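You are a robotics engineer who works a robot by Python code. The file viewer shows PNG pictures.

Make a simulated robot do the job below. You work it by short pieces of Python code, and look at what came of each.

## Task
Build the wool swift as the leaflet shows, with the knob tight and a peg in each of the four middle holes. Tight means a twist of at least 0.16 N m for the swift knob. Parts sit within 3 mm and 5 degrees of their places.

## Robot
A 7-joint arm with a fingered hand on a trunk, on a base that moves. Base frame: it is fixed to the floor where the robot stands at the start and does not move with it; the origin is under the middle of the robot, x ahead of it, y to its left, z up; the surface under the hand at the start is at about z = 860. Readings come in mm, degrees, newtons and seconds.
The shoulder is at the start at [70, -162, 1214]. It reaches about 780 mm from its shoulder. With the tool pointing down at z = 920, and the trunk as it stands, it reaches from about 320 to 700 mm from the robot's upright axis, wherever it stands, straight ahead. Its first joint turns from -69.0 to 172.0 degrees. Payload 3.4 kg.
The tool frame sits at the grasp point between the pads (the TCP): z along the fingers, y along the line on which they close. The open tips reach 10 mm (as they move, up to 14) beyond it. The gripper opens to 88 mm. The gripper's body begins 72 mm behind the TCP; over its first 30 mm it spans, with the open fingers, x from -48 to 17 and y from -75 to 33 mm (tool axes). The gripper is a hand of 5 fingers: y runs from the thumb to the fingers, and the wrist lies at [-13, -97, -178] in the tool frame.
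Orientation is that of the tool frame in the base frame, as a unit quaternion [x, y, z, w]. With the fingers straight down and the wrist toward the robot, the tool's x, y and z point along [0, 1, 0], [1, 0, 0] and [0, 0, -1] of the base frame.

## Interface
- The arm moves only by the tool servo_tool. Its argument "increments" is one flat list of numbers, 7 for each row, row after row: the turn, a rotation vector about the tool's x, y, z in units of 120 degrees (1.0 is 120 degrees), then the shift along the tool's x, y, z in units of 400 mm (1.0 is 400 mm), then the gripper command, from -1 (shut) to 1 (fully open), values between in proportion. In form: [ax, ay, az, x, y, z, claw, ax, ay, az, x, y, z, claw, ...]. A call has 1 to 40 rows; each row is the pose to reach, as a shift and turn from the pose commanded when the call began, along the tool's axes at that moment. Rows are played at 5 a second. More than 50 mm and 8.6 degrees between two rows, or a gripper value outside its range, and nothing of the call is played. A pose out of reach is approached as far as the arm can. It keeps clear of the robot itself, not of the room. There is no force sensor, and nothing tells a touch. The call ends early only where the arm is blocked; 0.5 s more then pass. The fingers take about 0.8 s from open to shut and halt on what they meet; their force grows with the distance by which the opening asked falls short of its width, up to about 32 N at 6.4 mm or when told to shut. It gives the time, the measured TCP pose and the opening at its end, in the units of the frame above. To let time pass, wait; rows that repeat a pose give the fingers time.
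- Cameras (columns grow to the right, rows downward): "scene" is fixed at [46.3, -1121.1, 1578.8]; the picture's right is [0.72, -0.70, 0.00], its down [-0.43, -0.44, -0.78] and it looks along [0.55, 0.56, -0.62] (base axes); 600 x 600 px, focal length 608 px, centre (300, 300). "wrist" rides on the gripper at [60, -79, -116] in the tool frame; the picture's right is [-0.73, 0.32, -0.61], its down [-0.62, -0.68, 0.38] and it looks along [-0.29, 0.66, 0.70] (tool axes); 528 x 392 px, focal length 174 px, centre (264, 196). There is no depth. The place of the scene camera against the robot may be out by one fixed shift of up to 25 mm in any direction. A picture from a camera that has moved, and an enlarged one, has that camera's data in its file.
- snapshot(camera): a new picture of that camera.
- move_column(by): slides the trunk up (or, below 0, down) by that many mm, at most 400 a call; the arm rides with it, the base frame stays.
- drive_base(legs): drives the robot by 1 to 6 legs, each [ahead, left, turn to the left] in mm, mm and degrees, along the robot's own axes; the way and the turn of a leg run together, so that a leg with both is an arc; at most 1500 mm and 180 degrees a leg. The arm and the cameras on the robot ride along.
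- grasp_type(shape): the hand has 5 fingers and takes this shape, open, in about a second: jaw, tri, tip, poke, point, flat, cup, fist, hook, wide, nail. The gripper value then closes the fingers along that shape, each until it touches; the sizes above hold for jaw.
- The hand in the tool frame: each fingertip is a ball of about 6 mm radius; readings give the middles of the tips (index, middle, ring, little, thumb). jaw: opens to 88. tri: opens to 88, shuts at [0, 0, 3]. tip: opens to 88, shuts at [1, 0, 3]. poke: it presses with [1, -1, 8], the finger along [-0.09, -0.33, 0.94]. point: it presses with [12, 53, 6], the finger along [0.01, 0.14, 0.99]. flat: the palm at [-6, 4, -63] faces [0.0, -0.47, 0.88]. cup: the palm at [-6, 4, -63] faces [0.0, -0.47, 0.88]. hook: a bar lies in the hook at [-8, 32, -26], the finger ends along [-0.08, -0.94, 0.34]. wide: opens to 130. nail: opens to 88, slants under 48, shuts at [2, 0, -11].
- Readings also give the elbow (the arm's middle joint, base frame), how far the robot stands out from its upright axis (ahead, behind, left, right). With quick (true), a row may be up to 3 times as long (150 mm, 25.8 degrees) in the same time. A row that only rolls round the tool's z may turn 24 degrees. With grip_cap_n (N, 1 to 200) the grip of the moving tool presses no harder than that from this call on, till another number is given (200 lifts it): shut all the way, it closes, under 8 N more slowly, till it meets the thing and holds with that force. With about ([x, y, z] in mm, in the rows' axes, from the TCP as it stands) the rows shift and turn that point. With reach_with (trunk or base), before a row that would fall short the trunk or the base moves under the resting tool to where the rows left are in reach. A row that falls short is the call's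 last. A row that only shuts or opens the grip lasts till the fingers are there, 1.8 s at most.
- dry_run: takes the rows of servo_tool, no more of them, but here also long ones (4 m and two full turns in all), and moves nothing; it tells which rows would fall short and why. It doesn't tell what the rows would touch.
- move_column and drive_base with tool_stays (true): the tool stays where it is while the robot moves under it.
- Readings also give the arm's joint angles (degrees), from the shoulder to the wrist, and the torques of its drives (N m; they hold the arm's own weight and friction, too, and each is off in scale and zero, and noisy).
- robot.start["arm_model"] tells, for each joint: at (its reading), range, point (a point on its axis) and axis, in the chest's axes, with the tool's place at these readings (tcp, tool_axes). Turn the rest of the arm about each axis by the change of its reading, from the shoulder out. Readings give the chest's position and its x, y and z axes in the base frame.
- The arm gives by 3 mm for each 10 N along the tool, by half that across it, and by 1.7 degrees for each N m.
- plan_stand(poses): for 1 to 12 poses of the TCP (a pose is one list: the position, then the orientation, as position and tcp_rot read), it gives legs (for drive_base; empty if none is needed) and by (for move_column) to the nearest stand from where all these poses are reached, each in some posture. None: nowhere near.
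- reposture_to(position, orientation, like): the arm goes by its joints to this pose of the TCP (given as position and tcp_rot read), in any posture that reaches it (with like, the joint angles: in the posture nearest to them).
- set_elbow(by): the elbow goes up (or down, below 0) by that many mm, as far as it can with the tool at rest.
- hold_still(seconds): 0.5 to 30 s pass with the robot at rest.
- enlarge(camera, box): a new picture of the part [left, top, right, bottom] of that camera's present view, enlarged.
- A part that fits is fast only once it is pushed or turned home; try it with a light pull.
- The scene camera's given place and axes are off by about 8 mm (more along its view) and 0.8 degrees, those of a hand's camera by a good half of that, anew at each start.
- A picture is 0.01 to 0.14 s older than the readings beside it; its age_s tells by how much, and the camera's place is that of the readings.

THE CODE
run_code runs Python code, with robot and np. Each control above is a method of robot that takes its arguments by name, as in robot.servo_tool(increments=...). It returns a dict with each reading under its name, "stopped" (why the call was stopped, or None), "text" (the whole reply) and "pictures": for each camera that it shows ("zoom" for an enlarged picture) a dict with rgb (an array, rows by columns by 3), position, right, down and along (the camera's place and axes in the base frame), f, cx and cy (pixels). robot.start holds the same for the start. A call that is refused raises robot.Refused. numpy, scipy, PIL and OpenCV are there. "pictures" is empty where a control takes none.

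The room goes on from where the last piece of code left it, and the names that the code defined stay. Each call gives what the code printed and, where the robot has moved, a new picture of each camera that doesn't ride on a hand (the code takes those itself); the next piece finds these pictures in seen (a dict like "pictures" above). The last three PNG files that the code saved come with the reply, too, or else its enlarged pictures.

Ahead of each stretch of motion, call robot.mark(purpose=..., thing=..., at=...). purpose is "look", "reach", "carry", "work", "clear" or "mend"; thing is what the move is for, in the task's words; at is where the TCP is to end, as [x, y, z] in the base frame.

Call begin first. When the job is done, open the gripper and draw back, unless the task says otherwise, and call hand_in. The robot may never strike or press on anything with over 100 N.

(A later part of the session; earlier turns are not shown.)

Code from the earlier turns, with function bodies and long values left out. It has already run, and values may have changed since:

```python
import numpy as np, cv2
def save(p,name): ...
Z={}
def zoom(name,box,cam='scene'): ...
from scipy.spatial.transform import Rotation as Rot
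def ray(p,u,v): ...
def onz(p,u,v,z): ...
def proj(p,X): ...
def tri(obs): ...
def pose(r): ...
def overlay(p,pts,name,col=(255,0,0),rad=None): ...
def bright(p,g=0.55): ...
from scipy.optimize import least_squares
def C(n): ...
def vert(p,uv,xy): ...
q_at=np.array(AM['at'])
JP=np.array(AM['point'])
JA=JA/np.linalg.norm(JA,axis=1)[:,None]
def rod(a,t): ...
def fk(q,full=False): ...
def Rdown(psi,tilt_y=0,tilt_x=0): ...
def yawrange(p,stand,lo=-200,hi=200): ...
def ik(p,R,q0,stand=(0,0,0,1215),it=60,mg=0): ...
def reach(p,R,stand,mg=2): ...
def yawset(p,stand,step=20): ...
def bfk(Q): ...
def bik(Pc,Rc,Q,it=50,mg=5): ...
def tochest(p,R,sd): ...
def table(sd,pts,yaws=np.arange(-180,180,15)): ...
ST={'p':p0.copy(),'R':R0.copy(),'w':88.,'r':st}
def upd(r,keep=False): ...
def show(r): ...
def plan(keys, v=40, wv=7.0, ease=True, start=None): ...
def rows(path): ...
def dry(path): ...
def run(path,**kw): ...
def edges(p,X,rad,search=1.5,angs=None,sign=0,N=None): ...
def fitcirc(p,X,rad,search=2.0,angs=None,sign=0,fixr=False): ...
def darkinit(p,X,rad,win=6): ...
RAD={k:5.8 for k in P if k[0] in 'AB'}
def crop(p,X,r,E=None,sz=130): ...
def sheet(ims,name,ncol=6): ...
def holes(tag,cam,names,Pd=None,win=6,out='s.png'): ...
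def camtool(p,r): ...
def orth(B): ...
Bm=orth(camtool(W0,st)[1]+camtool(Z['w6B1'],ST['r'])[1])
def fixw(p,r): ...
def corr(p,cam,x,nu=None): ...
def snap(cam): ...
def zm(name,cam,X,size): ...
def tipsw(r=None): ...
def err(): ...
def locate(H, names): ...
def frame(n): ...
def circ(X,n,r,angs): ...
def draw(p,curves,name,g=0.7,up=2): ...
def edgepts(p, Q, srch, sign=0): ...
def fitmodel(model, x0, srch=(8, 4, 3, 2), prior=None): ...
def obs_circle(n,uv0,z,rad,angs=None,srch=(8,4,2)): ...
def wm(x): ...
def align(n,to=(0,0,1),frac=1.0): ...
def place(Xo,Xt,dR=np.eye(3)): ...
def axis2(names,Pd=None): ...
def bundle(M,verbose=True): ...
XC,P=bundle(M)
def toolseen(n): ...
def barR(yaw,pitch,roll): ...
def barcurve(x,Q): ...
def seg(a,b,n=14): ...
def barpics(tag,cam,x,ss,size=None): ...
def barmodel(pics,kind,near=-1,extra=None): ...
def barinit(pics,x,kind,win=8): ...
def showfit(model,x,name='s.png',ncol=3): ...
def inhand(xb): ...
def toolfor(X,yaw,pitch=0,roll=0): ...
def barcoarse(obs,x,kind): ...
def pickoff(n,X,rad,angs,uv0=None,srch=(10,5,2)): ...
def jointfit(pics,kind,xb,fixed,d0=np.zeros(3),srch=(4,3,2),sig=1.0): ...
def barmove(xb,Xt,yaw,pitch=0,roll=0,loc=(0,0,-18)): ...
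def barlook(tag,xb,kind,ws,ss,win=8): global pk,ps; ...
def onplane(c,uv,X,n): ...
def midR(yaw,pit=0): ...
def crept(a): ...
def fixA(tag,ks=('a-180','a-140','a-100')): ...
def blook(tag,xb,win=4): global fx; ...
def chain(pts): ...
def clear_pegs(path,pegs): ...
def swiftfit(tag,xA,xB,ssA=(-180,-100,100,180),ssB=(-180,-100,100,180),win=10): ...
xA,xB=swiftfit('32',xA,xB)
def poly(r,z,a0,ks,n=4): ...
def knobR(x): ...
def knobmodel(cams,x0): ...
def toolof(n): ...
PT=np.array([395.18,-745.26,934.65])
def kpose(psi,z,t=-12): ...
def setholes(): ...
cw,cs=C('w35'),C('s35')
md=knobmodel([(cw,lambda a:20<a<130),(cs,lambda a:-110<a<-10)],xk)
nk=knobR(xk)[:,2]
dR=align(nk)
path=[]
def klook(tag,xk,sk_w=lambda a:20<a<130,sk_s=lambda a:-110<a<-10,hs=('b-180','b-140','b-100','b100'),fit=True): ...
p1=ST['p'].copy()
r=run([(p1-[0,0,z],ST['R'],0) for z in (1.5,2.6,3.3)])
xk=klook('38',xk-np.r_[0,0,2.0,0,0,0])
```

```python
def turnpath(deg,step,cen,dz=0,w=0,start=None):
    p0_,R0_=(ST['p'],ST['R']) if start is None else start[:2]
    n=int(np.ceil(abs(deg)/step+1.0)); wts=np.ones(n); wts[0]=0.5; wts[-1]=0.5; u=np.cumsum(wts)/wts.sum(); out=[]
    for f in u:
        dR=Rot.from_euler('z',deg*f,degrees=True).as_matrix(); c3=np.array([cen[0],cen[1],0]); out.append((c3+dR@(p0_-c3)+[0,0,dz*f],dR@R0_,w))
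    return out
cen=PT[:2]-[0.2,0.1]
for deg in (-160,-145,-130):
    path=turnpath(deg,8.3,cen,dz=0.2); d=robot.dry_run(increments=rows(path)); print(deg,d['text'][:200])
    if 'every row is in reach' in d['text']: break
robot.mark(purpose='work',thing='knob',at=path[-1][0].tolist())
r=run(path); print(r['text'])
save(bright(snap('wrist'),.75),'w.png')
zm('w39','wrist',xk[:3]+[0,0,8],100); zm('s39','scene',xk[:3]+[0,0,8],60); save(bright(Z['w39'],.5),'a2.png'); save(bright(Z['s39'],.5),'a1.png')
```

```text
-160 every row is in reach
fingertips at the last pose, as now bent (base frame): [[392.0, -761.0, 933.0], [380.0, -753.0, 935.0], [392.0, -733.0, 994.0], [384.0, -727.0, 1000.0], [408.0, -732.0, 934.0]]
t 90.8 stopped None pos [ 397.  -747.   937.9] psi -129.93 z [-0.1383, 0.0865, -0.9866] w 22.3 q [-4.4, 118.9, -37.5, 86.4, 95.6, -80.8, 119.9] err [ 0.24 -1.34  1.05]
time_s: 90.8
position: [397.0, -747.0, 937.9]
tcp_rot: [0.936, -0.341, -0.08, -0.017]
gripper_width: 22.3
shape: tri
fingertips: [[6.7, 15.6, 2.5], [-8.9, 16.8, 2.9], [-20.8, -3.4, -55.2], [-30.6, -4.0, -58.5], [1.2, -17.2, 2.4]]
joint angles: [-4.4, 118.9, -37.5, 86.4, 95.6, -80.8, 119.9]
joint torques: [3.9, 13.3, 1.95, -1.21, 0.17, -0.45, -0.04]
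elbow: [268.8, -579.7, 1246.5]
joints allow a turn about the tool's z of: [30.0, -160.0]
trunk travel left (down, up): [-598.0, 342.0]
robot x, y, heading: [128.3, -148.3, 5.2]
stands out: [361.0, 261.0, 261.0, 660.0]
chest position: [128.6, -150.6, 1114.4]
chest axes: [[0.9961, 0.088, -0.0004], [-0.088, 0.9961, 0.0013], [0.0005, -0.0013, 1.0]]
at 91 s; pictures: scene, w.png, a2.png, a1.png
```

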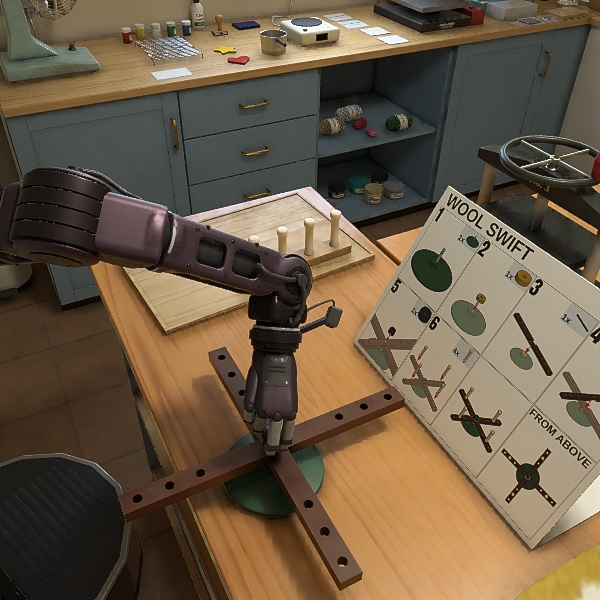

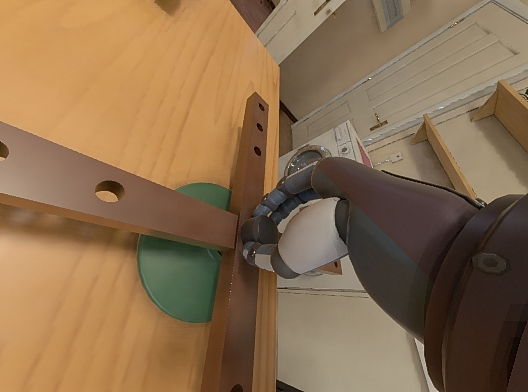

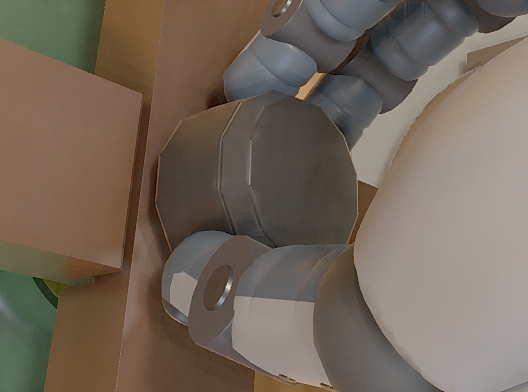

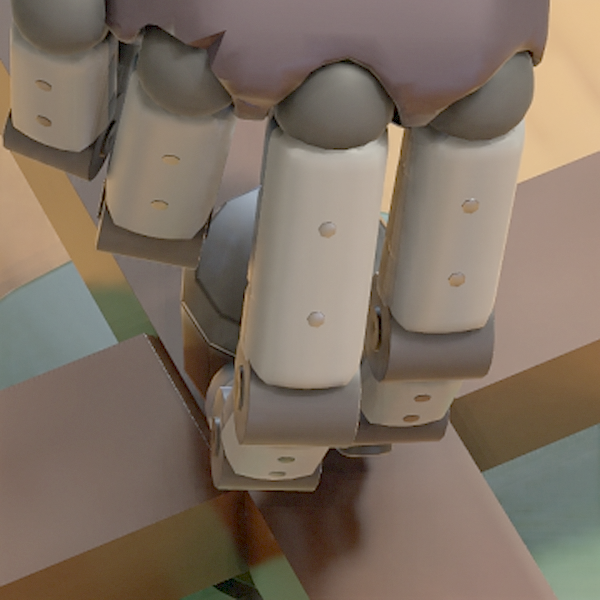

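```python
import io,contextlib
def quiet(f,*a,**k):
    with contextlib.redirect_stdout(io.StringIO()): return f(*a,**k)
def goodholes(tag,cam,names,win=5,Pd=None):
    Pd=Pd or P; res={}; base=snap(cam); H_,W_=base['rgb'].shape[:2]; cb=corr(base,cam,XC); ims=[]
    for k in names:
        u,v=proj(cb,Pd[k])
        if not(12<u<W_-12 and 12<v<H_-12 and (Pd[k]-cb['position'])@cb['along']>0): continue
        n=tag+k; zm(n,cam,Pd[k],88 if cam=='wrist' else 100); c=C(n)
        f=fitcirc(c,darkinit(c,Pd[k],RAD[k],win),RAD[k],1.2,sign=1)
        if f is None: continue
        X,r,e,m=f
        if e<0.1 and m>=54 and abs(r-RAD[k])<0.15: res[k]=(n,*proj(c,X))
    return res
SW=['%s%d'%(a,s) for a in 'ab' for s in (-180,-140,-100,100,140,180)]
def kheight(tag,z0,yaw0,skip=lambda a:20<a<130,out='a2.png'):
    H=goodholes('w'+tag,'wrist',SW); print(list(H)); tp=locate(H,list(H)); print('tool-cmd',tp-ST['p'])
    zm('w'+tag,'wrist',np.r_[PT[:2],z0+8],100); cw=C('w'+tag); best=None
    for dy in (0,-10,10):
        x0=np.r_[PT[:2],z0,yaw0+dy,0,0]; md=knobmodel([(cw,skip)],x0)
        x=quiet(fitmodel,md,x0,srch=(10,6,3,2),prior=lambda y:np.r_[(y[:2]-PT[:2])*40,y[4:6]*20])
        e=[abs((proj(c,Q)[i]-q)@nr) for c,Q in md(x) for i,q,nr in edgepts(c,Q,3)]; sc=np.sum(np.array(e)<0.8)
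        if best is None or sc>best[0]: best=(sc,x,md)
    sc,x,md=best; print('knob',x,'gap',x[2]-921.65,'score',sc)
    if out: draw(cw,[Q for c_,Q in md(x)],out,g=.5,up=1)
    return x
xk=kheight('39',925.5,-19.6-160)
```

```text
['a-100', 'a180', 'b100', 'b140', 'b180']
tool by sight [ 396.77 -746.07  937.8 ] rot [-0.    0.01 -0.03] res 0.4000851772428257
tool-cmd [ 0.   -0.41  0.95]
knob [ 395.18 -745.26  926.13 -180.58   -0.     -0.01] gap 4.476632782627121 score 30
at 91 s; pictures: a2.png
```

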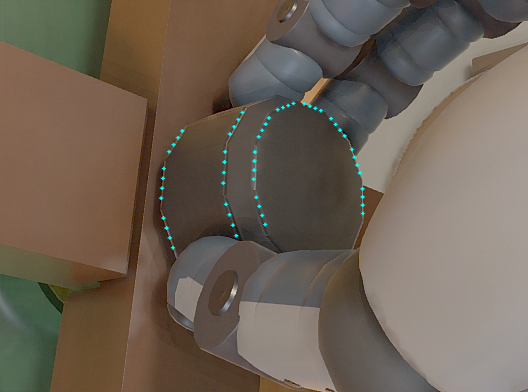

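```python
def rolls(p,a0,a1,step,w):
    n=int(np.ceil(abs(a1-a0)/step+0.9)); wts=np.ones(n); wts[0]=0.55; wts[-1]=0.55; u=np.cumsum(wts)/wts.sum()
    return [(np.array(p,float),Rdown(a0+(a1-a0)*f),w) for f in u]
def psiof(R): return np.degrees(np.arctan2(R[1,1],R[0,1]))
pc=np.r_[PT[:2]-[0.1,-0.15],938.0]
def cycle(first,hi,lo,pc,step=12):
    pa=[(ST['p'].copy(),ST['R'],42)]; a=psiof(ST['R'])
    if first:
        pa+=[((ST['p']+pc)/2,Rdown(a+4,-5),42),(pc,Rdown(a+10),42)]; a+=10
    else: pa+=[(pc,ST['R'],42)] if np.linalg.norm(pc-ST['p'])>1e-6 else []
    return pa+rolls(pc,a,hi,20,42)+[(pc,Rdown(hi),0)]+rolls(pc,hi,lo,step,0)
for hi,lo in [(60,-165),(50,-160),(45,-150),(35,-145)]:
    pa=cycle(True,hi,lo,pc); d=robot.dry_run(increments=rows(pa)); print(hi,lo,len(pa),d['text'][:260])
```

```text
60 -165 34 would fall short: row 13, 14, 15, 16 (row 13: joint 2 at its end (1 is at the shoulder); short by 0.0 mm and 224.0 degrees; another posture of the arm reaches the last pose; with reach_with the robot looks for a place from which the rows are in reach)
fingerti
50 -160 33 would fall short: row 13, 14, 15 (row 13: joint 5, 6 at its end (1 is at the shoulder); short by 2.0 mm and 137.0 degrees; another posture of the arm reaches the last pose; with reach_with the robot looks for a place from which the rows are in reach)
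fingertip
45 -150 32 every row is in reach
fingertips at the last pose, as now bent (base frame): [[385.0, -758.0, 935.0], [377.0, -746.0, 935.0], [388.0, -724.0, 993.0], [383.0, -716.0, 997.0], [411.0, -737.0, 936.0]]
35 -145 29 every row is in reach
fingertips at the last pose, as now bent (base frame): [[386.0, -759.0, 935.0], [377.0, -748.0, 935.0], [387.0, -725.0, 993.0], [381.0, -717.0, 997.0], [410.0, -736.0, 936.0]]
at 91 s; pictures: scene
```

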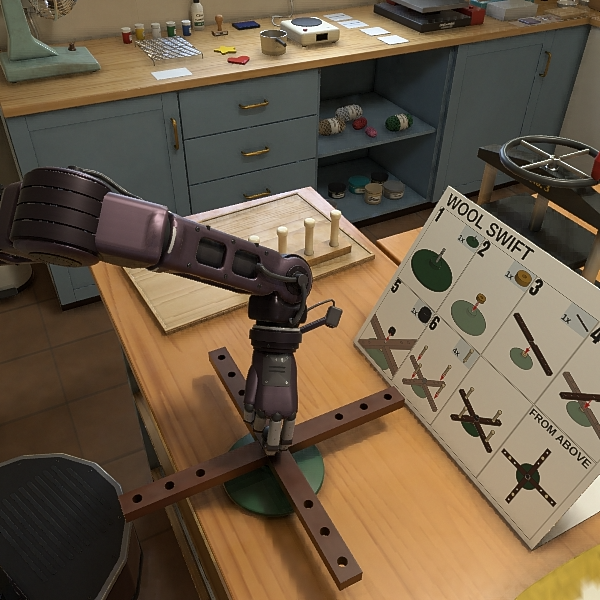

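```python
pa=cycle(True,35,-145,pc); k=[i for i,x in enumerate(pa) if x[2]==0][0]
robot.mark(purpose='reach',thing='knob',at=pc.tolist())
r=run(pa[:k]); print(r['fingertips'],r['elbow'])
xk=kheight('40',926.1,-0.6,skip=lambda a:False)
zm('s40','scene',xk[:3]+[0,0,8],60); save(bright(Z['s40'],.5),'a1.png')
```

```text
t 94.5 stopped None pos [ 395.1 -743.9  937.2] psi 35.08 z [-0.0001, -0.0045, -1.0] w 42.1 q [-4.6, 119.2, -74.7, 63.5, 26.5, 72.4, 56.5] err [ 0.02  1.21 -0.8 ]
[[7.0, 26.4, 3.0], [-6.9, 27.0, 3.1], [-21.0, -6.2, -47.5], [-29.4, -6.4, -51.6], [0.1, -27.5, 1.6]] [255.6, -585.1, 1237.8]
['b-180', 'b-140', 'b-100']
tool by sight [ 394.45 -744.83  938.6 ] rot [-0.    0.    0.01] res 0.16477886471170677
tool-cmd [-0.63  0.28  0.6 ]
knob [ 395.18 -745.39  926.25    0.67    0.01    0.01] gap 4.604437416394262 score 58
at 94 s; pictures: scene, a2.png, a1.png
```

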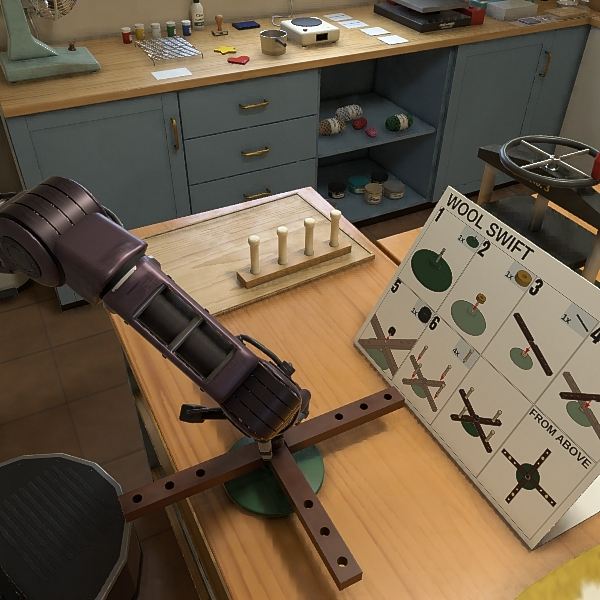

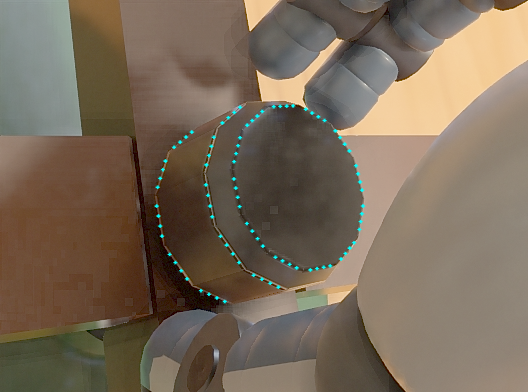

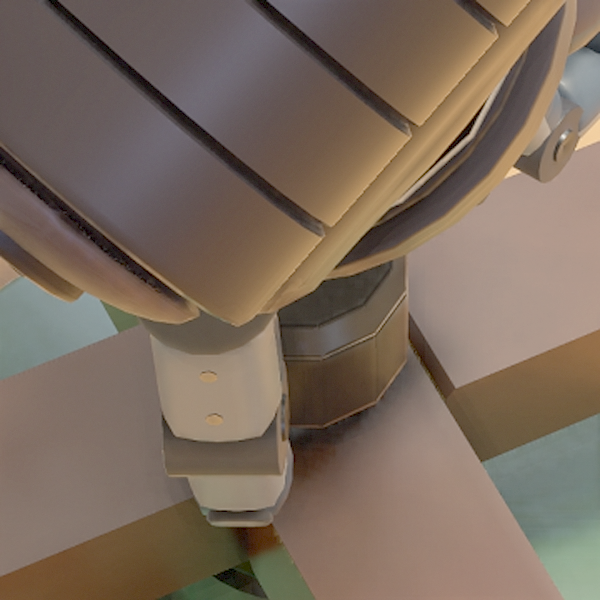

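```python
pc=ST['p']+[0.35,-0.1,-1.0]
pa=[(pc,Rdown(35),36),(pc,Rdown(35),0)]+rolls(pc,35,-145,12,0); d=robot.dry_run(increments=rows(pa)); print(d['text'][:200])
if 'every row is in reach' in d['text']:
    robot.mark(purpose='work',thing='knob',at=pc.tolist())
    r=run(pa,grip_cap_n=12); print(r['fingertips'],r['elbow'])
    xk=kheight('41',925.6,0.6,out='a3.png')
    pa=[(pc,ST['R'],42)]+rolls(pc,-145,35,20,42); d=robot.dry_run(increments=rows(pa)); print(d['text'][:200])
    if 'every row is in reach' in d['text']:
        robot.mark(purpose='reach',thing='knob',at=pc.tolist())
        r=run(pa); xk=kheight('42',xk[2],xk[3],skip=lambda a:False)
        zm('s42','scene',np.r_[PT[:2],934.25],60); save(bright(Z['s42'],.5),'a1.png')
```

```text
would fall short: row 18 (row 18: joint 6 at its end (1 is at the shoulder); short by 0.0 mm and 167.0 degrees; another posture of the arm reaches the last pose; with reach_with the robot looks for a
at 94 s; pictures: scene
```

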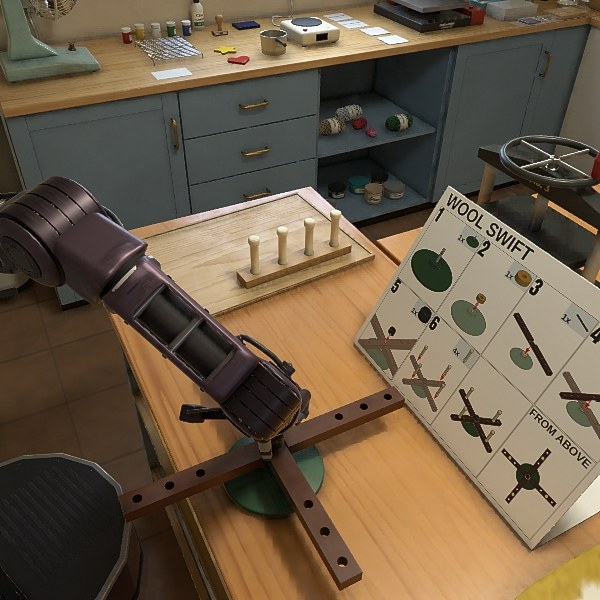

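```python
def ok(pa):
    d=robot.dry_run(increments=rows(pa)); g='every row is in reach' in d['text']
    if not g: print(d['text'][:300])
    return g
pa=[(pc,Rdown(35),36),(pc,Rdown(35),0)]+rolls(pc,35,-135,12,0)
if ok(pa):
    robot.mark(purpose='work',thing='knob',at=pc.tolist())
    r=run(pa,grip_cap_n=12); print(r['fingertips'],r['elbow'])
    xk=kheight('41',925.6,0.6-170,out='a3.png')
    pa=[(pc,ST['R'],42)]+rolls(pc,-135,35,20,42)
    if ok(pa):
        robot.mark(purpose='reach',thing='knob',at=pc.tolist())
        r=run(pa); xk=kheight('42',xk[2],xk[3],skip=lambda a:False)
        zm('s42','scene',np.r_[PT[:2],934.25],60); save(bright(Z['s42'],.5),'a1.png')
```

```text
t 99.0 stopped None pos [ 396.3 -743.9  937.5] psi -135.28 z [-0.0018, 0.0008, -1.0] w 21.9 q [-3.6, 124.0, -43.6, 92.8, 97.7, -70.9, 132.0] err [0.87 1.31 0.5 ]
[[5.8, 16.9, 3.4], [-7.4, 15.8, 4.0], [-20.1, -4.0, -55.0], [-30.7, -5.6, -58.6], [-0.2, -18.2, 1.5]] [266.3, -565.9, 1267.5]
['b100', 'b140', 'b180']
tool by sight [ 395.99 -744.32  937.08] rot [ 0.   -0.02 -0.03] res 0.7959855890093763
tool-cmd [0.56 0.89 0.08]
knob [ 395.18 -745.27  925.11 -161.38    0.01    0.01] gap 3.458411928335636 score 34
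t 102.5 stopped None pos [ 395.9 -744.   938. ] psi 34.82 z [0.0009, 0.0018, -1.0] w 42.4 q [-1.9, 118.4, -74.6, 63.1, 23.8, 71.8, 58.4] err [0.47 1.21 1.  ]
['b-180', 'b-140', 'b-100']
tool by sight [ 395.15 -745.1   937.02] rot [-0.    0.    0.01] res 0.17237338999285612
tool-cmd [-0.28  0.11  0.02]
knob [ 395.18 -745.49  925.69 -161.07    0.01    0.01] gap 4.044013713514005 score 52
at 103 s; pictures: scene, a3.png, a2.png, a1.png
```

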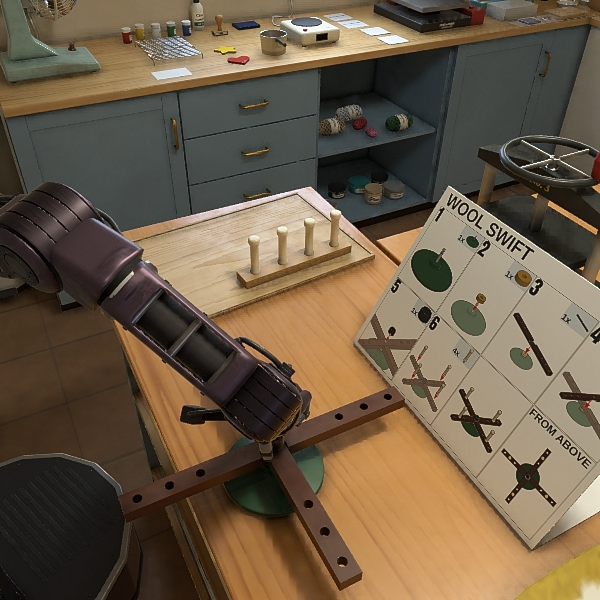

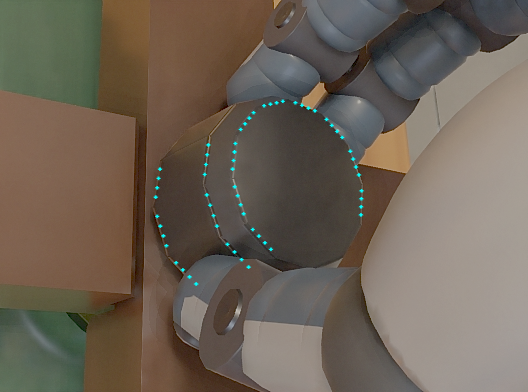

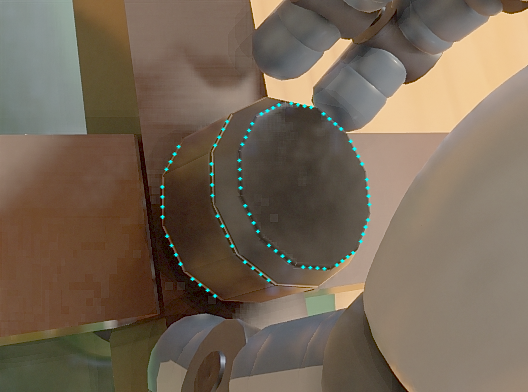

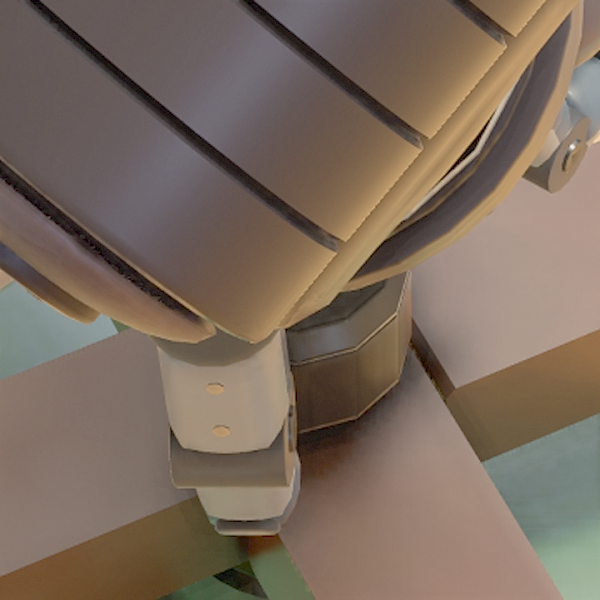

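```python
def stroke(tag,hi2=40,lo=-138,cap=12,back=True):
    global xk,pc
    a0=psiof(ST['R']); pc=ST['p'].copy()
    pa=[(pc,ST['R'],0)]+rolls(pc,a0,lo,13,0)
    if not ok(pa):
        lo+=6; pa=[(pc,ST['R'],0)]+rolls(pc,a0,lo,13,0)
        if not ok(pa): return False
    robot.mark(purpose='work',thing='knob',at=pc.tolist()); r=run(pa,grip_cap_n=cap)
    if r['stopped']: return False
    if not back: return True
    p2=pc-[0,0,0.55]
    for h in (hi2,hi2-5):
        pa=[(pc,ST['R'],42),(p2,Rdown(lo+7),42)]+rolls(p2,lo+7,h,20,42)
        if ok(pa): break
    else: return False
    robot.mark(purpose='reach',thing='knob',at=p2.tolist()); r=run(pa)
    xk=kheight(tag,xk[2]-0.6,xk[3]-(a0-lo)+6,skip=lambda a:False)
    return not r['stopped']
for i in range(4):
    if not stroke('43%d'%i) or xk[2]-921.65<1.4: break
zm('s43','scene',np.r_[PT[:2],934.25],60); save(bright(Z['s43'],.5),'a1.png')
```

```text
t 107.0 stopped None pos [ 396.1 -745.3  936.5] psi -138.67 z [-0.0045, -0.0002, -1.0] w 21.0 q [-7.9, 125.3, -42.6, 91.0, 101.8, -70.0, 132.9] err [ 0.67 -0.09 -0.5 ]
t 110.6 stopped None pos [ 397.9 -744.6  936.9] psi 40.10 z [0.0008, 0.0018, -1.0] w 42.1 q [0.2, 116.2, -72.4, 59.4, 17.9, 75.2, 58.0] err [2.47 0.61 0.45]
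['a100', 'b-180', 'b-140', 'b-100']
tool by sight [ 395.42 -745.54  936.82] rot [0. 0. 0.] res 0.039492048260740376
tool-cmd [-0.01 -0.33  0.37]
knob [ 395.18 -745.5   924.99 -327.95    0.01    0.01] gap 3.3431352370951117 score 50
t 115.1 stopped None pos [ 396.3 -744.   935.5] psi -138.41 z [-0.0018, 0.0008, -1.0] w 20.5 q [-7.8, 125.3, -42.8, 91.3, 101.9, -69.8, 132.8] err [ 0.87  1.21 -0.95]
t 118.7 stopped None pos [ 396.1 -743.4  936.1] psi 39.95 z [-0.001, 0.0027, -1.0] w 41.9 q [2.4, 116.0, -72.5, 59.5, 15.7, 74.9, 59.1] err [0.67 1.81 0.2 ]
['a100', 'b-180', 'b-140', 'b-100']
tool by sight [ 395.04 -745.11  936.86] rot [ 0.01 -0.   -0.01] res 0.17391573355383644
tool-cmd [-0.39  0.1   0.96]
knob [ 395.18 -745.46  924.43 -505.66    0.01    0.01] gap 2.7775699610122047 score 48
t 122.9 stopped None pos [ 396.1 -745.5  935.9] psi -138.05 z [-0.0081, 0.0014, -1.0] w 19.5 q [-8.2, 125.7, -43.0, 91.4, 102.2, -69.2, 132.5] err [ 0.67 -0.29 -0.  ]
t 126.6 stopped None pos [ 395.6 -745.7  936. ] psi 40.20 z [0.001, -0.0027, -1.0] w 42.0 q [1.2, 116.1, -72.5, 59.5, 16.8, 75.0, 58.4] err [ 0.17 -0.49  0.65]
['a100', 'b-180', 'b-140', 'b-100']
tool by sight [ 394.87 -745.34  935.95] rot [-0.01  0.    0.  ] res 0.08625862337635226
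tool-cmd [-0.56 -0.13  0.6 ]
knob [ 395.18 -745.43  923.66 -682.97    0.01    0.01] gap 2.0122091218747755 score 48
t 131.0 stopped None pos [ 396.6 -744.1  934.9] psi -138.41 z [-0.0008, -0.0018, -1.0] w 19.5 q [-9.1, 126.2, -43.1, 91.5, 102.9, -68.3, 132.8] err [ 1.17  1.11 -0.45]
t 134.7 stopped None pos [ 395.1 -744.4  935.5] psi 40.20 z [-0.0027, -0.001, -1.0] w 42.4 q [3.3, 116.0, -72.4, 59.8, 14.5, 74.6, 59.7] err [-0.33  0.81  0.7 ]
['a100', 'b-180', 'b-140', 'b-100']
tool by sight [ 394.62 -744.49  935.93] rot [ 0.07 -0.02 -0.05] res 0.8353469741686131
tool-cmd [-0.81  0.72  1.13]
knob [ 395.18 -745.49  923.14 -862.44    0.01    0.01] gap 1.4862087953314358 score 53
at 135 s; pictures: scene, a2.png, a1.png
```

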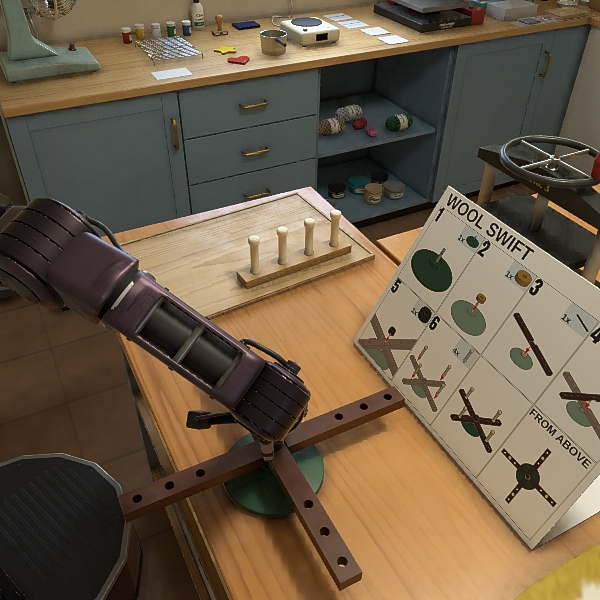

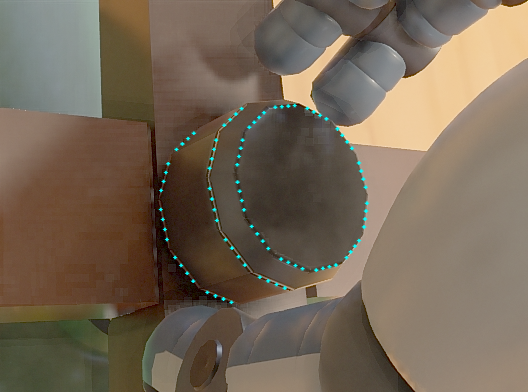

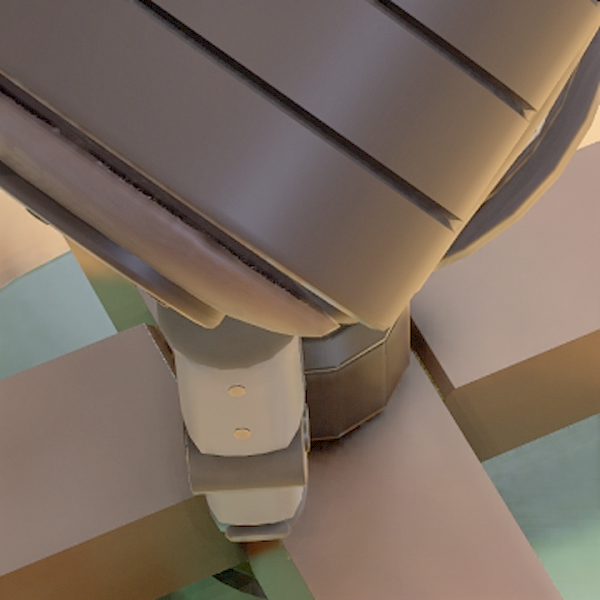

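```python
stroke('44'); print(ST['r']['joint torques'])
zm('s44','scene',np.r_[PT[:2],934.25],60); save(bright(Z['s44'],.5),'a1.png')
```

```text
t 139.1 stopped None pos [ 393.4 -740.6  933.6] psi -138.26 z [-0.0071, -0.0012, -1.0] w 10.1 q [-8.5, 125.8, -43.1, 92.1, 102.2, -69.0, 133.2] err [-2.03  4.61 -1.2 ]
t 142.8 stopped None pos [ 395.8 -742.5  934.4] psi 40.20 z [0.0035, 0.0028, -1.0] w 42.1 q [4.6, 115.6, -72.6, 59.8, 13.8, 74.4, 60.0] err [0.37 2.71 0.15]
[]
Traceback (most recent call last):
  File "code90", line 1, in <module>
    stroke('44'); print(ST['r']['joint torques'])
    ~~~~~~^^^^^^
  File "code89", line 17, in stroke
    xk=kheight(tag,xk[2]-0.6,xk[3]-(a0-lo)+6,skip=lambda a:False)
  File "code84", line 17, in kheight
    H=goodholes('w'+tag,'wrist',SW); print(list(H)); tp=locate(H,list(H)); print('tool-cmd',tp-ST['p'])
                                                        ~~~~~~^^^^^^^^^^^
  File "code23", line 8, in locate
    s=least_squares(f,np.zeros(6)); p=Z[H[names[0]][0]]; B=np.array([p['right'],p['down'],p['along']]).T
                                          ~~~~~^^^
IndexError: list index out of range
at 143 s; pictures: scene, 1107_zoom.png, 1109_zoom.png, 1111_zoom.png
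```

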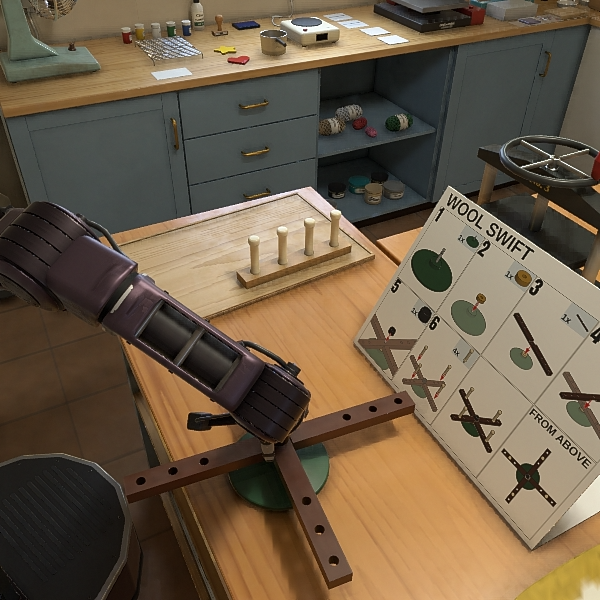

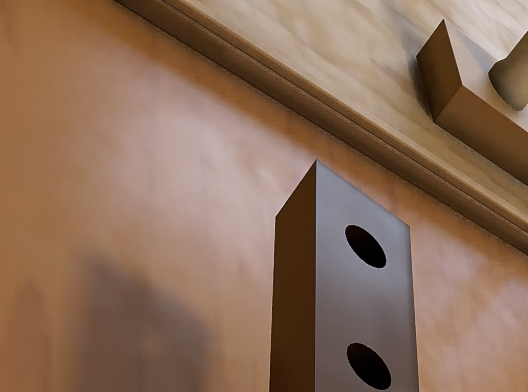

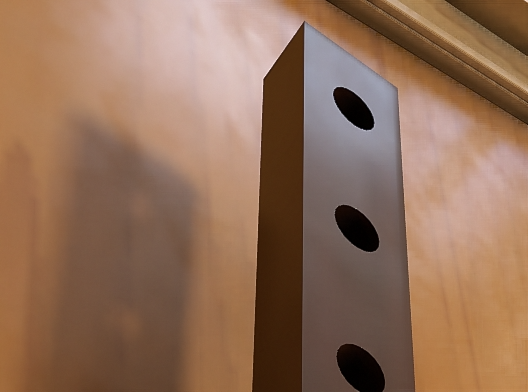

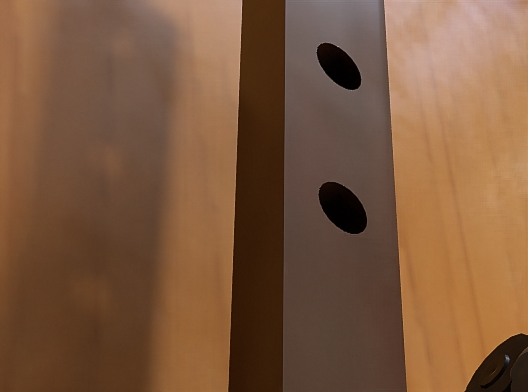

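```python
print(ST['r']['text'])
save(bright(snap('wrist'),.75),'w.png')
zm('w44','wrist',np.r_[PT[:2],930],130); overlay(bright(C('w44'),.5),tipsw(),'a2.png',rad=6)
zm('s44','scene',np.r_[PT[:2],910],140); save(bright(Z['s44'],.6),'a1.png')
```

```text
time_s: 142.8
position: [395.8, -742.5, 934.4]
tcp_rot: [0.421, 0.907, 0.002, 0.001]
gripper_width: 42.1
shape: tri
fingertips: [[7.8, 26.3, 3.4], [-6.6, 27.8, 3.1], [-21.1, -5.8, -47.1], [-30.7, -6.4, -51.6], [0.1, -27.1, 2.1]]
joint angles: [4.6, 115.6, -72.6, 59.8, 13.8, 74.4, 60.0]
joint torques: [1.74, 16.79, 1.51, -2.4, 0.35, 0.16, 0.08]
elbow: [238.8, -591.9, 1220.5]
joints allow a turn about the tool's z of: [220.0, 0.0]
trunk travel left (down, up): [-598.0, 342.0]
robot x, y, heading: [128.3, -148.3, 5.2]
stands out: [268.0, 261.0, 261.0, 727.0]
chest position: [128.7, -151.7, 1111.5]
chest axes: [[0.9961, 0.0879, 0.0001], [-0.0879, 0.9961, 0.0014], [0.0, -0.0014, 1.0]]
at 143 s; pictures: w.png, a2.png, a1.png
```

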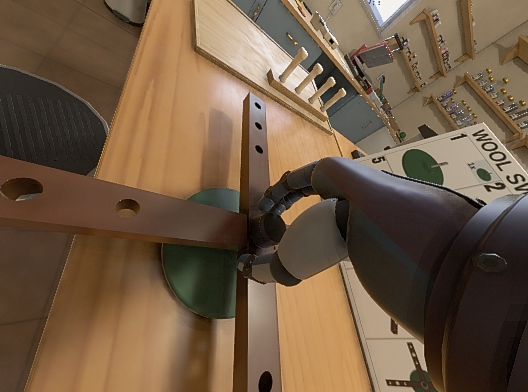

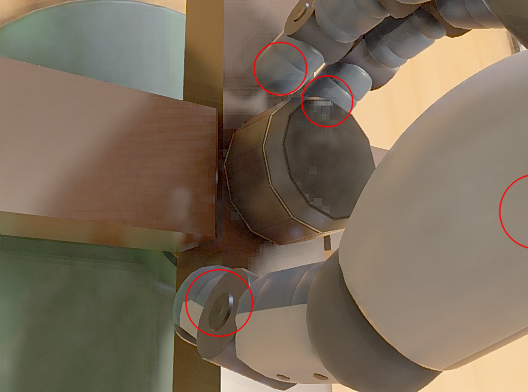

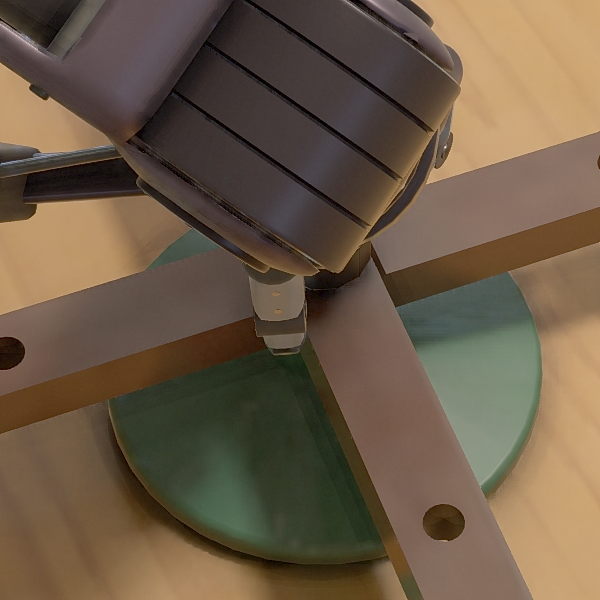

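```python
cs=corr(snap('scene'),'scene',XC); xA_old,xB_old,PT_old=xA.copy(),xB.copy(),PT.copy()
xA=barcoarse([(cs,180,(141,481)),(cs,140,(173,471)),(cs,100,(204,461)),(cs,-100,(346,417)),(cs,-140,(372,409)),(cs,-180,(398,402))],xA,'B'); xA[2]=921.7; xA[4]=0
X=np.mean([onz(cs,141,481,921.7),onz(cs,398,402,921.7)],0); xA[:2]=X[:2]; xB=xA.copy(); xB[3]=xA[3]-270
def swiftfit2(tag,x0,keysA=(-180,-140,-100,100,140,180),keysB=(-180,-140,-100,100,140,180),win=6):
    # one rigid level cross seen by the scene camera
    Pd={'%s%d'%(nm,s):barcurve(np.r_[x0[:3],x0[3]-dy,0,0],[[s,0,0]])[0] for nm,dy,ss in (('a',0,keysA),('b',270,keysB)) for s in ss}
    H=goodholes('s'+tag,'scene',list(Pd),win=win,Pd=Pd)
    def f(y):
        r=[]
        for k,(n,u,v) in H.items():
            xx=np.r_[y[:3],y[3]-(270+y[6] if k[0]=='b' else 0),0,0]; X=barcurve(xx,[[int(k[1:]),0,0]])[0]; X[2]+=(X[:2]-y[:2])@np.radians(y[4:6]); r+=list(proj(C(n),X)-[u,v])
        return np.r_[r,y[4:6]*2,y[6]*1,(y[2]-921.7)*1.5]
    s=least_squares(f,np.r_[x0[:4],0,0,0],loss='soft_l1'); print(list(H),'swift',s.x,'res',np.abs(s.fun).max().round(2)); y=s.x
    return np.r_[y[:4],0,0],np.r_[y[:3],y[3]-270-y[6],0,0]
xA,xB=swiftfit2('45',xA); setholes(); PT=np.r_[xA[:2],934.65]
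xk_old=xk.copy(); xk=kheight('45',922,-862.4-100,skip=lambda a:60<a<175)
```

```text
coarse [ 407.19 -741.77  918.43  156.49    0.24    0.04] [-0.  -0.2 -0.  -0.1 -0.   0.3  0.2  0.3  0.3  0.3 -0.3 -0.6 -0. ]
['a-180', 'a-140', 'a-100', 'a100', 'a140', 'a180', 'b100', 'b140', 'b180'] swift [ 405.95 -744.01  921.69  156.78   -0.05   -0.06    0.19] res 0.19
['a100', 'b-180', 'b-140', 'b-100']
tool by sight [ 395.55 -744.12  934.37] rot [-0.02  0.    0.01] res 0.302713953785089
tool-cmd [0.12 1.09 0.12]
knob [ 405.95 -744.01  923.44 -956.78   -0.01    0.01] gap 1.7882453002624743 score 31
at 143 s; pictures: a2.png
```

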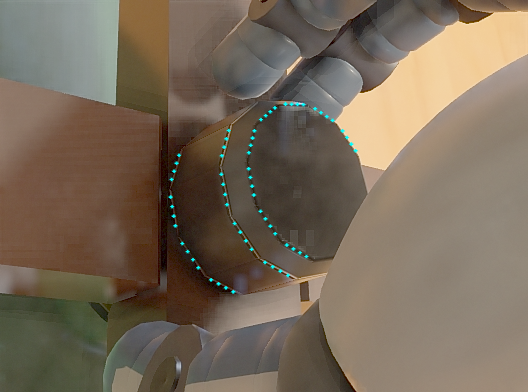

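```python
off=np.array([0.1,0.6,0.2]); pc=np.r_[PT[:2],934.9]-off
robot.mark(purpose='reach',thing='knob',at=pc.tolist())
pa=plan([(pc,Rdown(38),42)],v=8)+[(pc,Rdown(38),0)]
LOG=[]
def wrench(r):
    q=np.array(r['joint angles']); a,B,pts,ax=fk(q,True); return np.array(r['joint torques']),ax[:,2]
def probe(tag):
    global xk,xA,xB,PT
    r=ST['r']; xA,xB=quiet(swiftfit2,tag,xA,keysB=(100,140,180)); setholes(); PT=np.r_[xA[:2],934.65]
    H=goodholes('w'+tag,'wrist',SW); tp=quiet(locate,H,list(H)); n=H[list(H)[0]][0]; c=C(n)
    Rt=np.array([c['right'],c['down'],c['along']]).T@Rot.from_rotvec(np.radians(XC[9:12])).as_matrix().T@Bm.T
    xk=quiet(kheight,tag,xk[2],xk[3])
    t,az=wrench(r); ft=np.array(r['fingertips'])
    LOG.append((psiof(ST['R']),psiof(Rt),xk[3],xA[3],*t))
    print('cmd %.1f hand %.2f knob %.1f z %.2f arms %.2f at %s tool-cmd %s w %.1f'%(psiof(ST['R']),psiof(Rt),xk[3],xk[2],xA[3],xA[:2],tp-ST['p'],r['gripper_width']),'tips',ft[[0,1,4],:2].tolist(),'tq',t,'axis z',az[4:])
if ok(pa+rolls(pc,38,-20,8,0)):
    r=quiet(run,pa,grip_cap_n=14); probe('46')
    robot.mark(purpose='work',thing='knob',at=pc.tolist())
    for i,a in enumerate((31,24)):
        r=quiet(run,[(pc,Rdown(a),0)]); probe('46%d'%i)
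```

```text
cmd 38.0 hand 37.93 knob -955.4 z 923.80 arms 156.78 at [ 405.95 -744.01] tool-cmd [0.16 0.73 0.77] w 23.9 tips [[7.3, 16.9], [-7.4, 18.7], [0.6, -19.7]] tq [ 1.97 15.63  1.88 -2.91  0.47  0.35  0.01] axis z [-0.5   0.53 -0.8 ]
cmd 31.0 hand 30.83 knob -956.3 z 923.52 arms 156.78 at [ 405.95 -744.02] tool-cmd [-0.45  1.47  0.47] w 22.7 tips [[7.5, 16.6], [-7.4, 16.6], [-0.9, -18.3]] tq [ 2.34 16.78  1.91 -3.09  0.47  0.06  0.  ] axis z [-0.55  0.55 -0.8 ]
cmd 24.0 hand 24.03 knob -955.8 z 923.61 arms 156.78 at [ 405.95 -744.03] tool-cmd [-0.35  2.1   0.71] w 20.4 tips [[7.7, 14.8], [-7.4, 16.6], [-3.0, -18.2]] tq [ 2.38 17.01  2.45 -3.53  0.75 -0.43  0.01] axis z [-0.58  0.56 -0.8 ]
at 147 s; pictures: scene, a2.png
```

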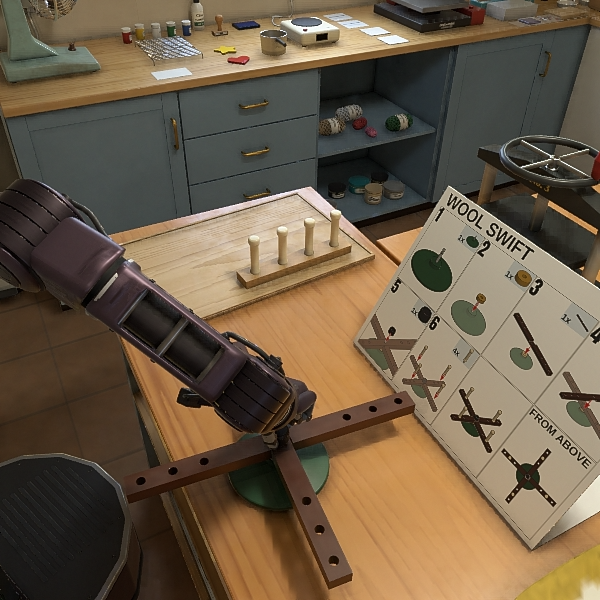

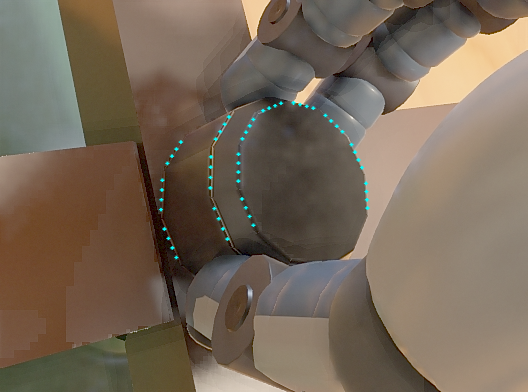

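```python
D=[([-18.1,131.5,24.1,112.1,100.5,-47.6,46.1],[8.33,7.26,4.24,-2.06,-0.15,0.36,0.02]),([-18.2,131.5,23.9,112.2,100.4,-47.3,46.3],[7.99,6.91,3.98,-1.81,-0.18,0.41,0.07]),
([-45.7,129.0,15.9,107.6,58.1,-42.7,98.6],[10.51,7.08,4.05,-1.25,-0.21,-0.01,0.04]),([30.6,138.5,-66.3,120.9,78.1,-24.4,60.6],[-0.37,10.33,4.04,-1.76,0.01,0.34,0.01]),
([36.0,126.7,-82.4,104.6,71.4,-14.7,54.7],[0.35,10.7,4.27,-1.52,-0.04,0.45,0.11]),([72.9,45.2,-69.4,64.3,102.4,-65.6,-48.5],[13.73,2.82,4.57,1.99,0.3,0.39,0.1]),
([77.6,27.4,-71.9,45.8,104.9,-70.5,-60.2],[16.16,0.61,4.03,1.72,0.48,0.16,-0.02]),([62.2,75.3,-69.5,115.4,70.8,-49.5,-2.8],[8.05,4.33,5.14,1.09,-0.04,0.4,0.08]),([62.3,74.9,-69.4,115.2,70.7,-49.8,-2.6],[7.95,5.11,5.27,1.2,-0.01,0.51,0.05]),
([83.2,120.2,-86.9,77.6,128.2,-67.3,-78.4],[-1.8,2.89,4.17,-0.09,0.23,-0.2,0.05]),([83.5,120.0,-87.6,77.6,128.2,-66.9,-78.6],[-1.71,2.72,4.75,0.3,0.33,0.0,0.08]),([4.6,115.6,-72.6,59.8,13.8,74.4,60.0],[1.74,16.79,1.51,-2.4,0.35,0.16,0.08])]
def links(q):
    R=np.eye(3);t=np.zeros(3);out=[]
    for i in range(7):
        pt=R@JP[i]+t; ax=R@JA[i]; Ri=rod(JA[i],np.radians(q[i]-q_at[i])); R=R@Ri; t=pt-R@JP[i]; out.append((pt/1000,ax,R))
    return out
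def greg(q):
    L=links(q); Y=np.zeros((7,28+7)); g=np.array([0,0,9.81])
    for j in range(7):
        for k in range(j,7):
            Y[j,4*k]=L[j][1]@np.cross(L[k][0]-L[j][0],g)
            for c in range(3): Y[j,4*k+1+c]=L[j][1]@np.cross(L[k][2][:,c],g)
        Y[j,28+j]=1
    return Y
sg=np.array([.4,.4,.25,.22,.07,.08,.04])
Y=np.vstack([greg(q)/sg[:,None] for q,t in D]); T=np.concatenate([np.array(t)/sg for q,t in D])
ps_=np.r_[np.tile([1,.1,.1,.1],7),sg*1.5]; th=np.linalg.solve(Y.T@Y+np.diag(1/ps_**2),Y.T@T)
print('res',((T-Y@th).reshape(-1,7)*sg).std(0)); print(((T-Y@th).reshape(-1,7)*sg))
def est(r,verbose=True):
    q=np.array(r['joint angles']); e=np.array(r['joint torques'])-greg(q)@th; a,B,pts,ax=fk(q,True); X=a+B[:,2]*3
    J=np.c_[np.cross(ax,(X-pts)/1000)@B,ax@B]   # drive torque per wrench that the hand puts on the knob, tool axes
    pr=np.array([20,20,20,.05,.05,1.0]); A=J/sg[:,None]; Cv=np.linalg.inv(A.T@A+np.diag(1/pr**2)); w=Cv@A.T@(e/sg)
    if verbose: print('extra',e,'F',w[:3],'twist %.3f +- %.3f'%(w[5],np.sqrt(Cv[5,5])),'sdF',np.sqrt(np.diag(Cv))[:3])
    return w
est(ST['r']); print(ST['r']['joint angles'])
```

```text
res [0.28 0.57 0.31 0.22 0.07 0.11 0.04]
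[[ 0.27 -0.21  0.08  0.17  0.   -0.03 -0.03]
 [-0.08 -0.56 -0.19  0.41 -0.03  0.02  0.02]
 [ 0.03  0.54  0.06 -0.1   0.07 -0.01 -0.01]
 [-0.34  0.12  0.33 -0.12  0.09  0.03 -0.04]
 [ 0.6  -0.67  0.37 -0.18 -0.04  0.11  0.05]
 [-0.16  0.18  0.04  0.4  -0.01  0.2   0.05]
 [ 0.32 -0.75  0.4   0.02  0.14  0.07 -0.07]
 [-0.22 -0.67 -0.06 -0.12 -0.08 -0.04  0.01]
 [-0.39  0.14  0.06 -0.02 -0.05  0.07 -0.02]
 [ 0.11  0.57 -0.77 -0.36 -0.1  -0.24 -0.02]
 [ 0.16  0.48 -0.19  0.03 -0.   -0.04  0.01]
 [-0.17  1.11 -0.25  0.11 -0.03 -0.15  0.03]]
extra [ 0.57  1.79  0.63 -1.04  0.34 -0.68 -0.04] F [-3.47  0.32 -1.43] twist 0.076 +- 0.052 sdF [0.44 0.48 0.63]
[5.7, 120.3, -75.2, 69.7, 20.6, 61.1, 68.6]
at 147 s; pictures: none, as the robot has not moved
```

```python
def twist(deg,cy,tag,cap=None):
    c3=ST['p']+ST['R'][:,1]*cy; dR=Rot.from_euler('z',-deg,degrees=True).as_matrix()
    kw={} if cap is None else {'grip_cap_n':cap}
    r=quiet(run,[(c3+dR@(ST['p']-c3),dR@ST['R'],0)],**kw); probe(tag); return est(r)
w=twist(8,6,'470')
zm('w47','wrist',np.r_[PT[:2],930],110); overlay(bright(C('w47'),.5),tipsw(),'a1.png',rad=6)
```

```text
cmd 16.0 hand 16.24 knob -954.1 z 923.67 arms 156.78 at [ 405.96 -744.04] tool-cmd [-0.19  1.91  0.33] w 21.1 tips [[8.5, 14.8], [-7.1, 18.2], [-2.2, -17.4]] tq [ 1.71 17.09  2.26 -4.63  0.84 -0.88  0.09] axis z [-0.62  0.57 -0.8 ]
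extra [ 0.05  2.18  0.43 -2.18  0.44 -1.11  0.04] F [-5.32 -0.01 -1.97] twist 0.235 +- 0.052 sdF [0.44 0.5  0.66]
at 147 s; pictures: scene, a2.png, a1.png
```

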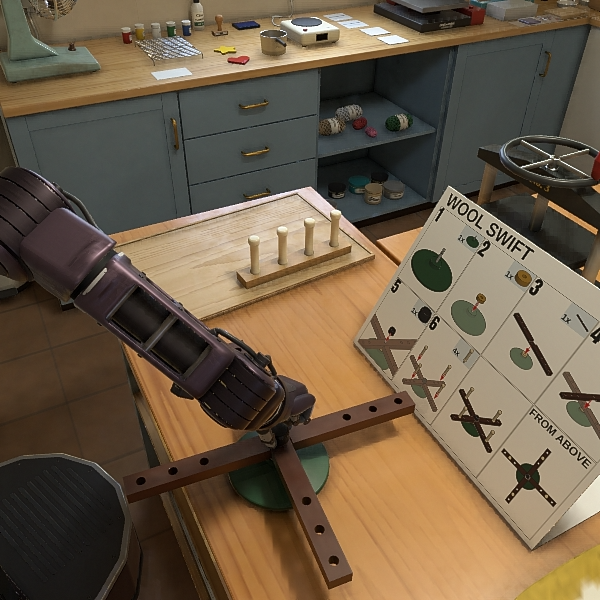

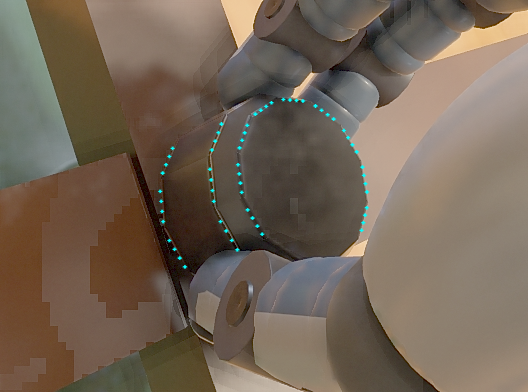

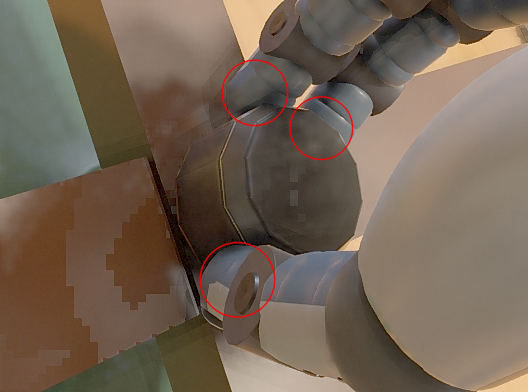

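```python
w=twist(7,13,'471')
```

```text
cmd 9.0 hand 9.35 knob -955.5 z 923.68 arms 156.77 at [ 405.96 -744.05] tool-cmd [0.29 1.92 0.28] w 21.0 tips [[7.8, 13.4], [-7.1, 18.2], [-2.1, -17.6]] tq [ 1.11 16.7   1.63 -3.74  0.69 -0.75  0.2 ] axis z [-0.66  0.57 -0.8 ]
extra [-0.48  2.06 -0.18 -1.33  0.3  -0.96  0.15] F [-3.62 -0.51 -1.26] twist 0.344 +- 0.052 sdF [0.43 0.54 0.68]
at 148 s; pictures: scene, a2.png
```

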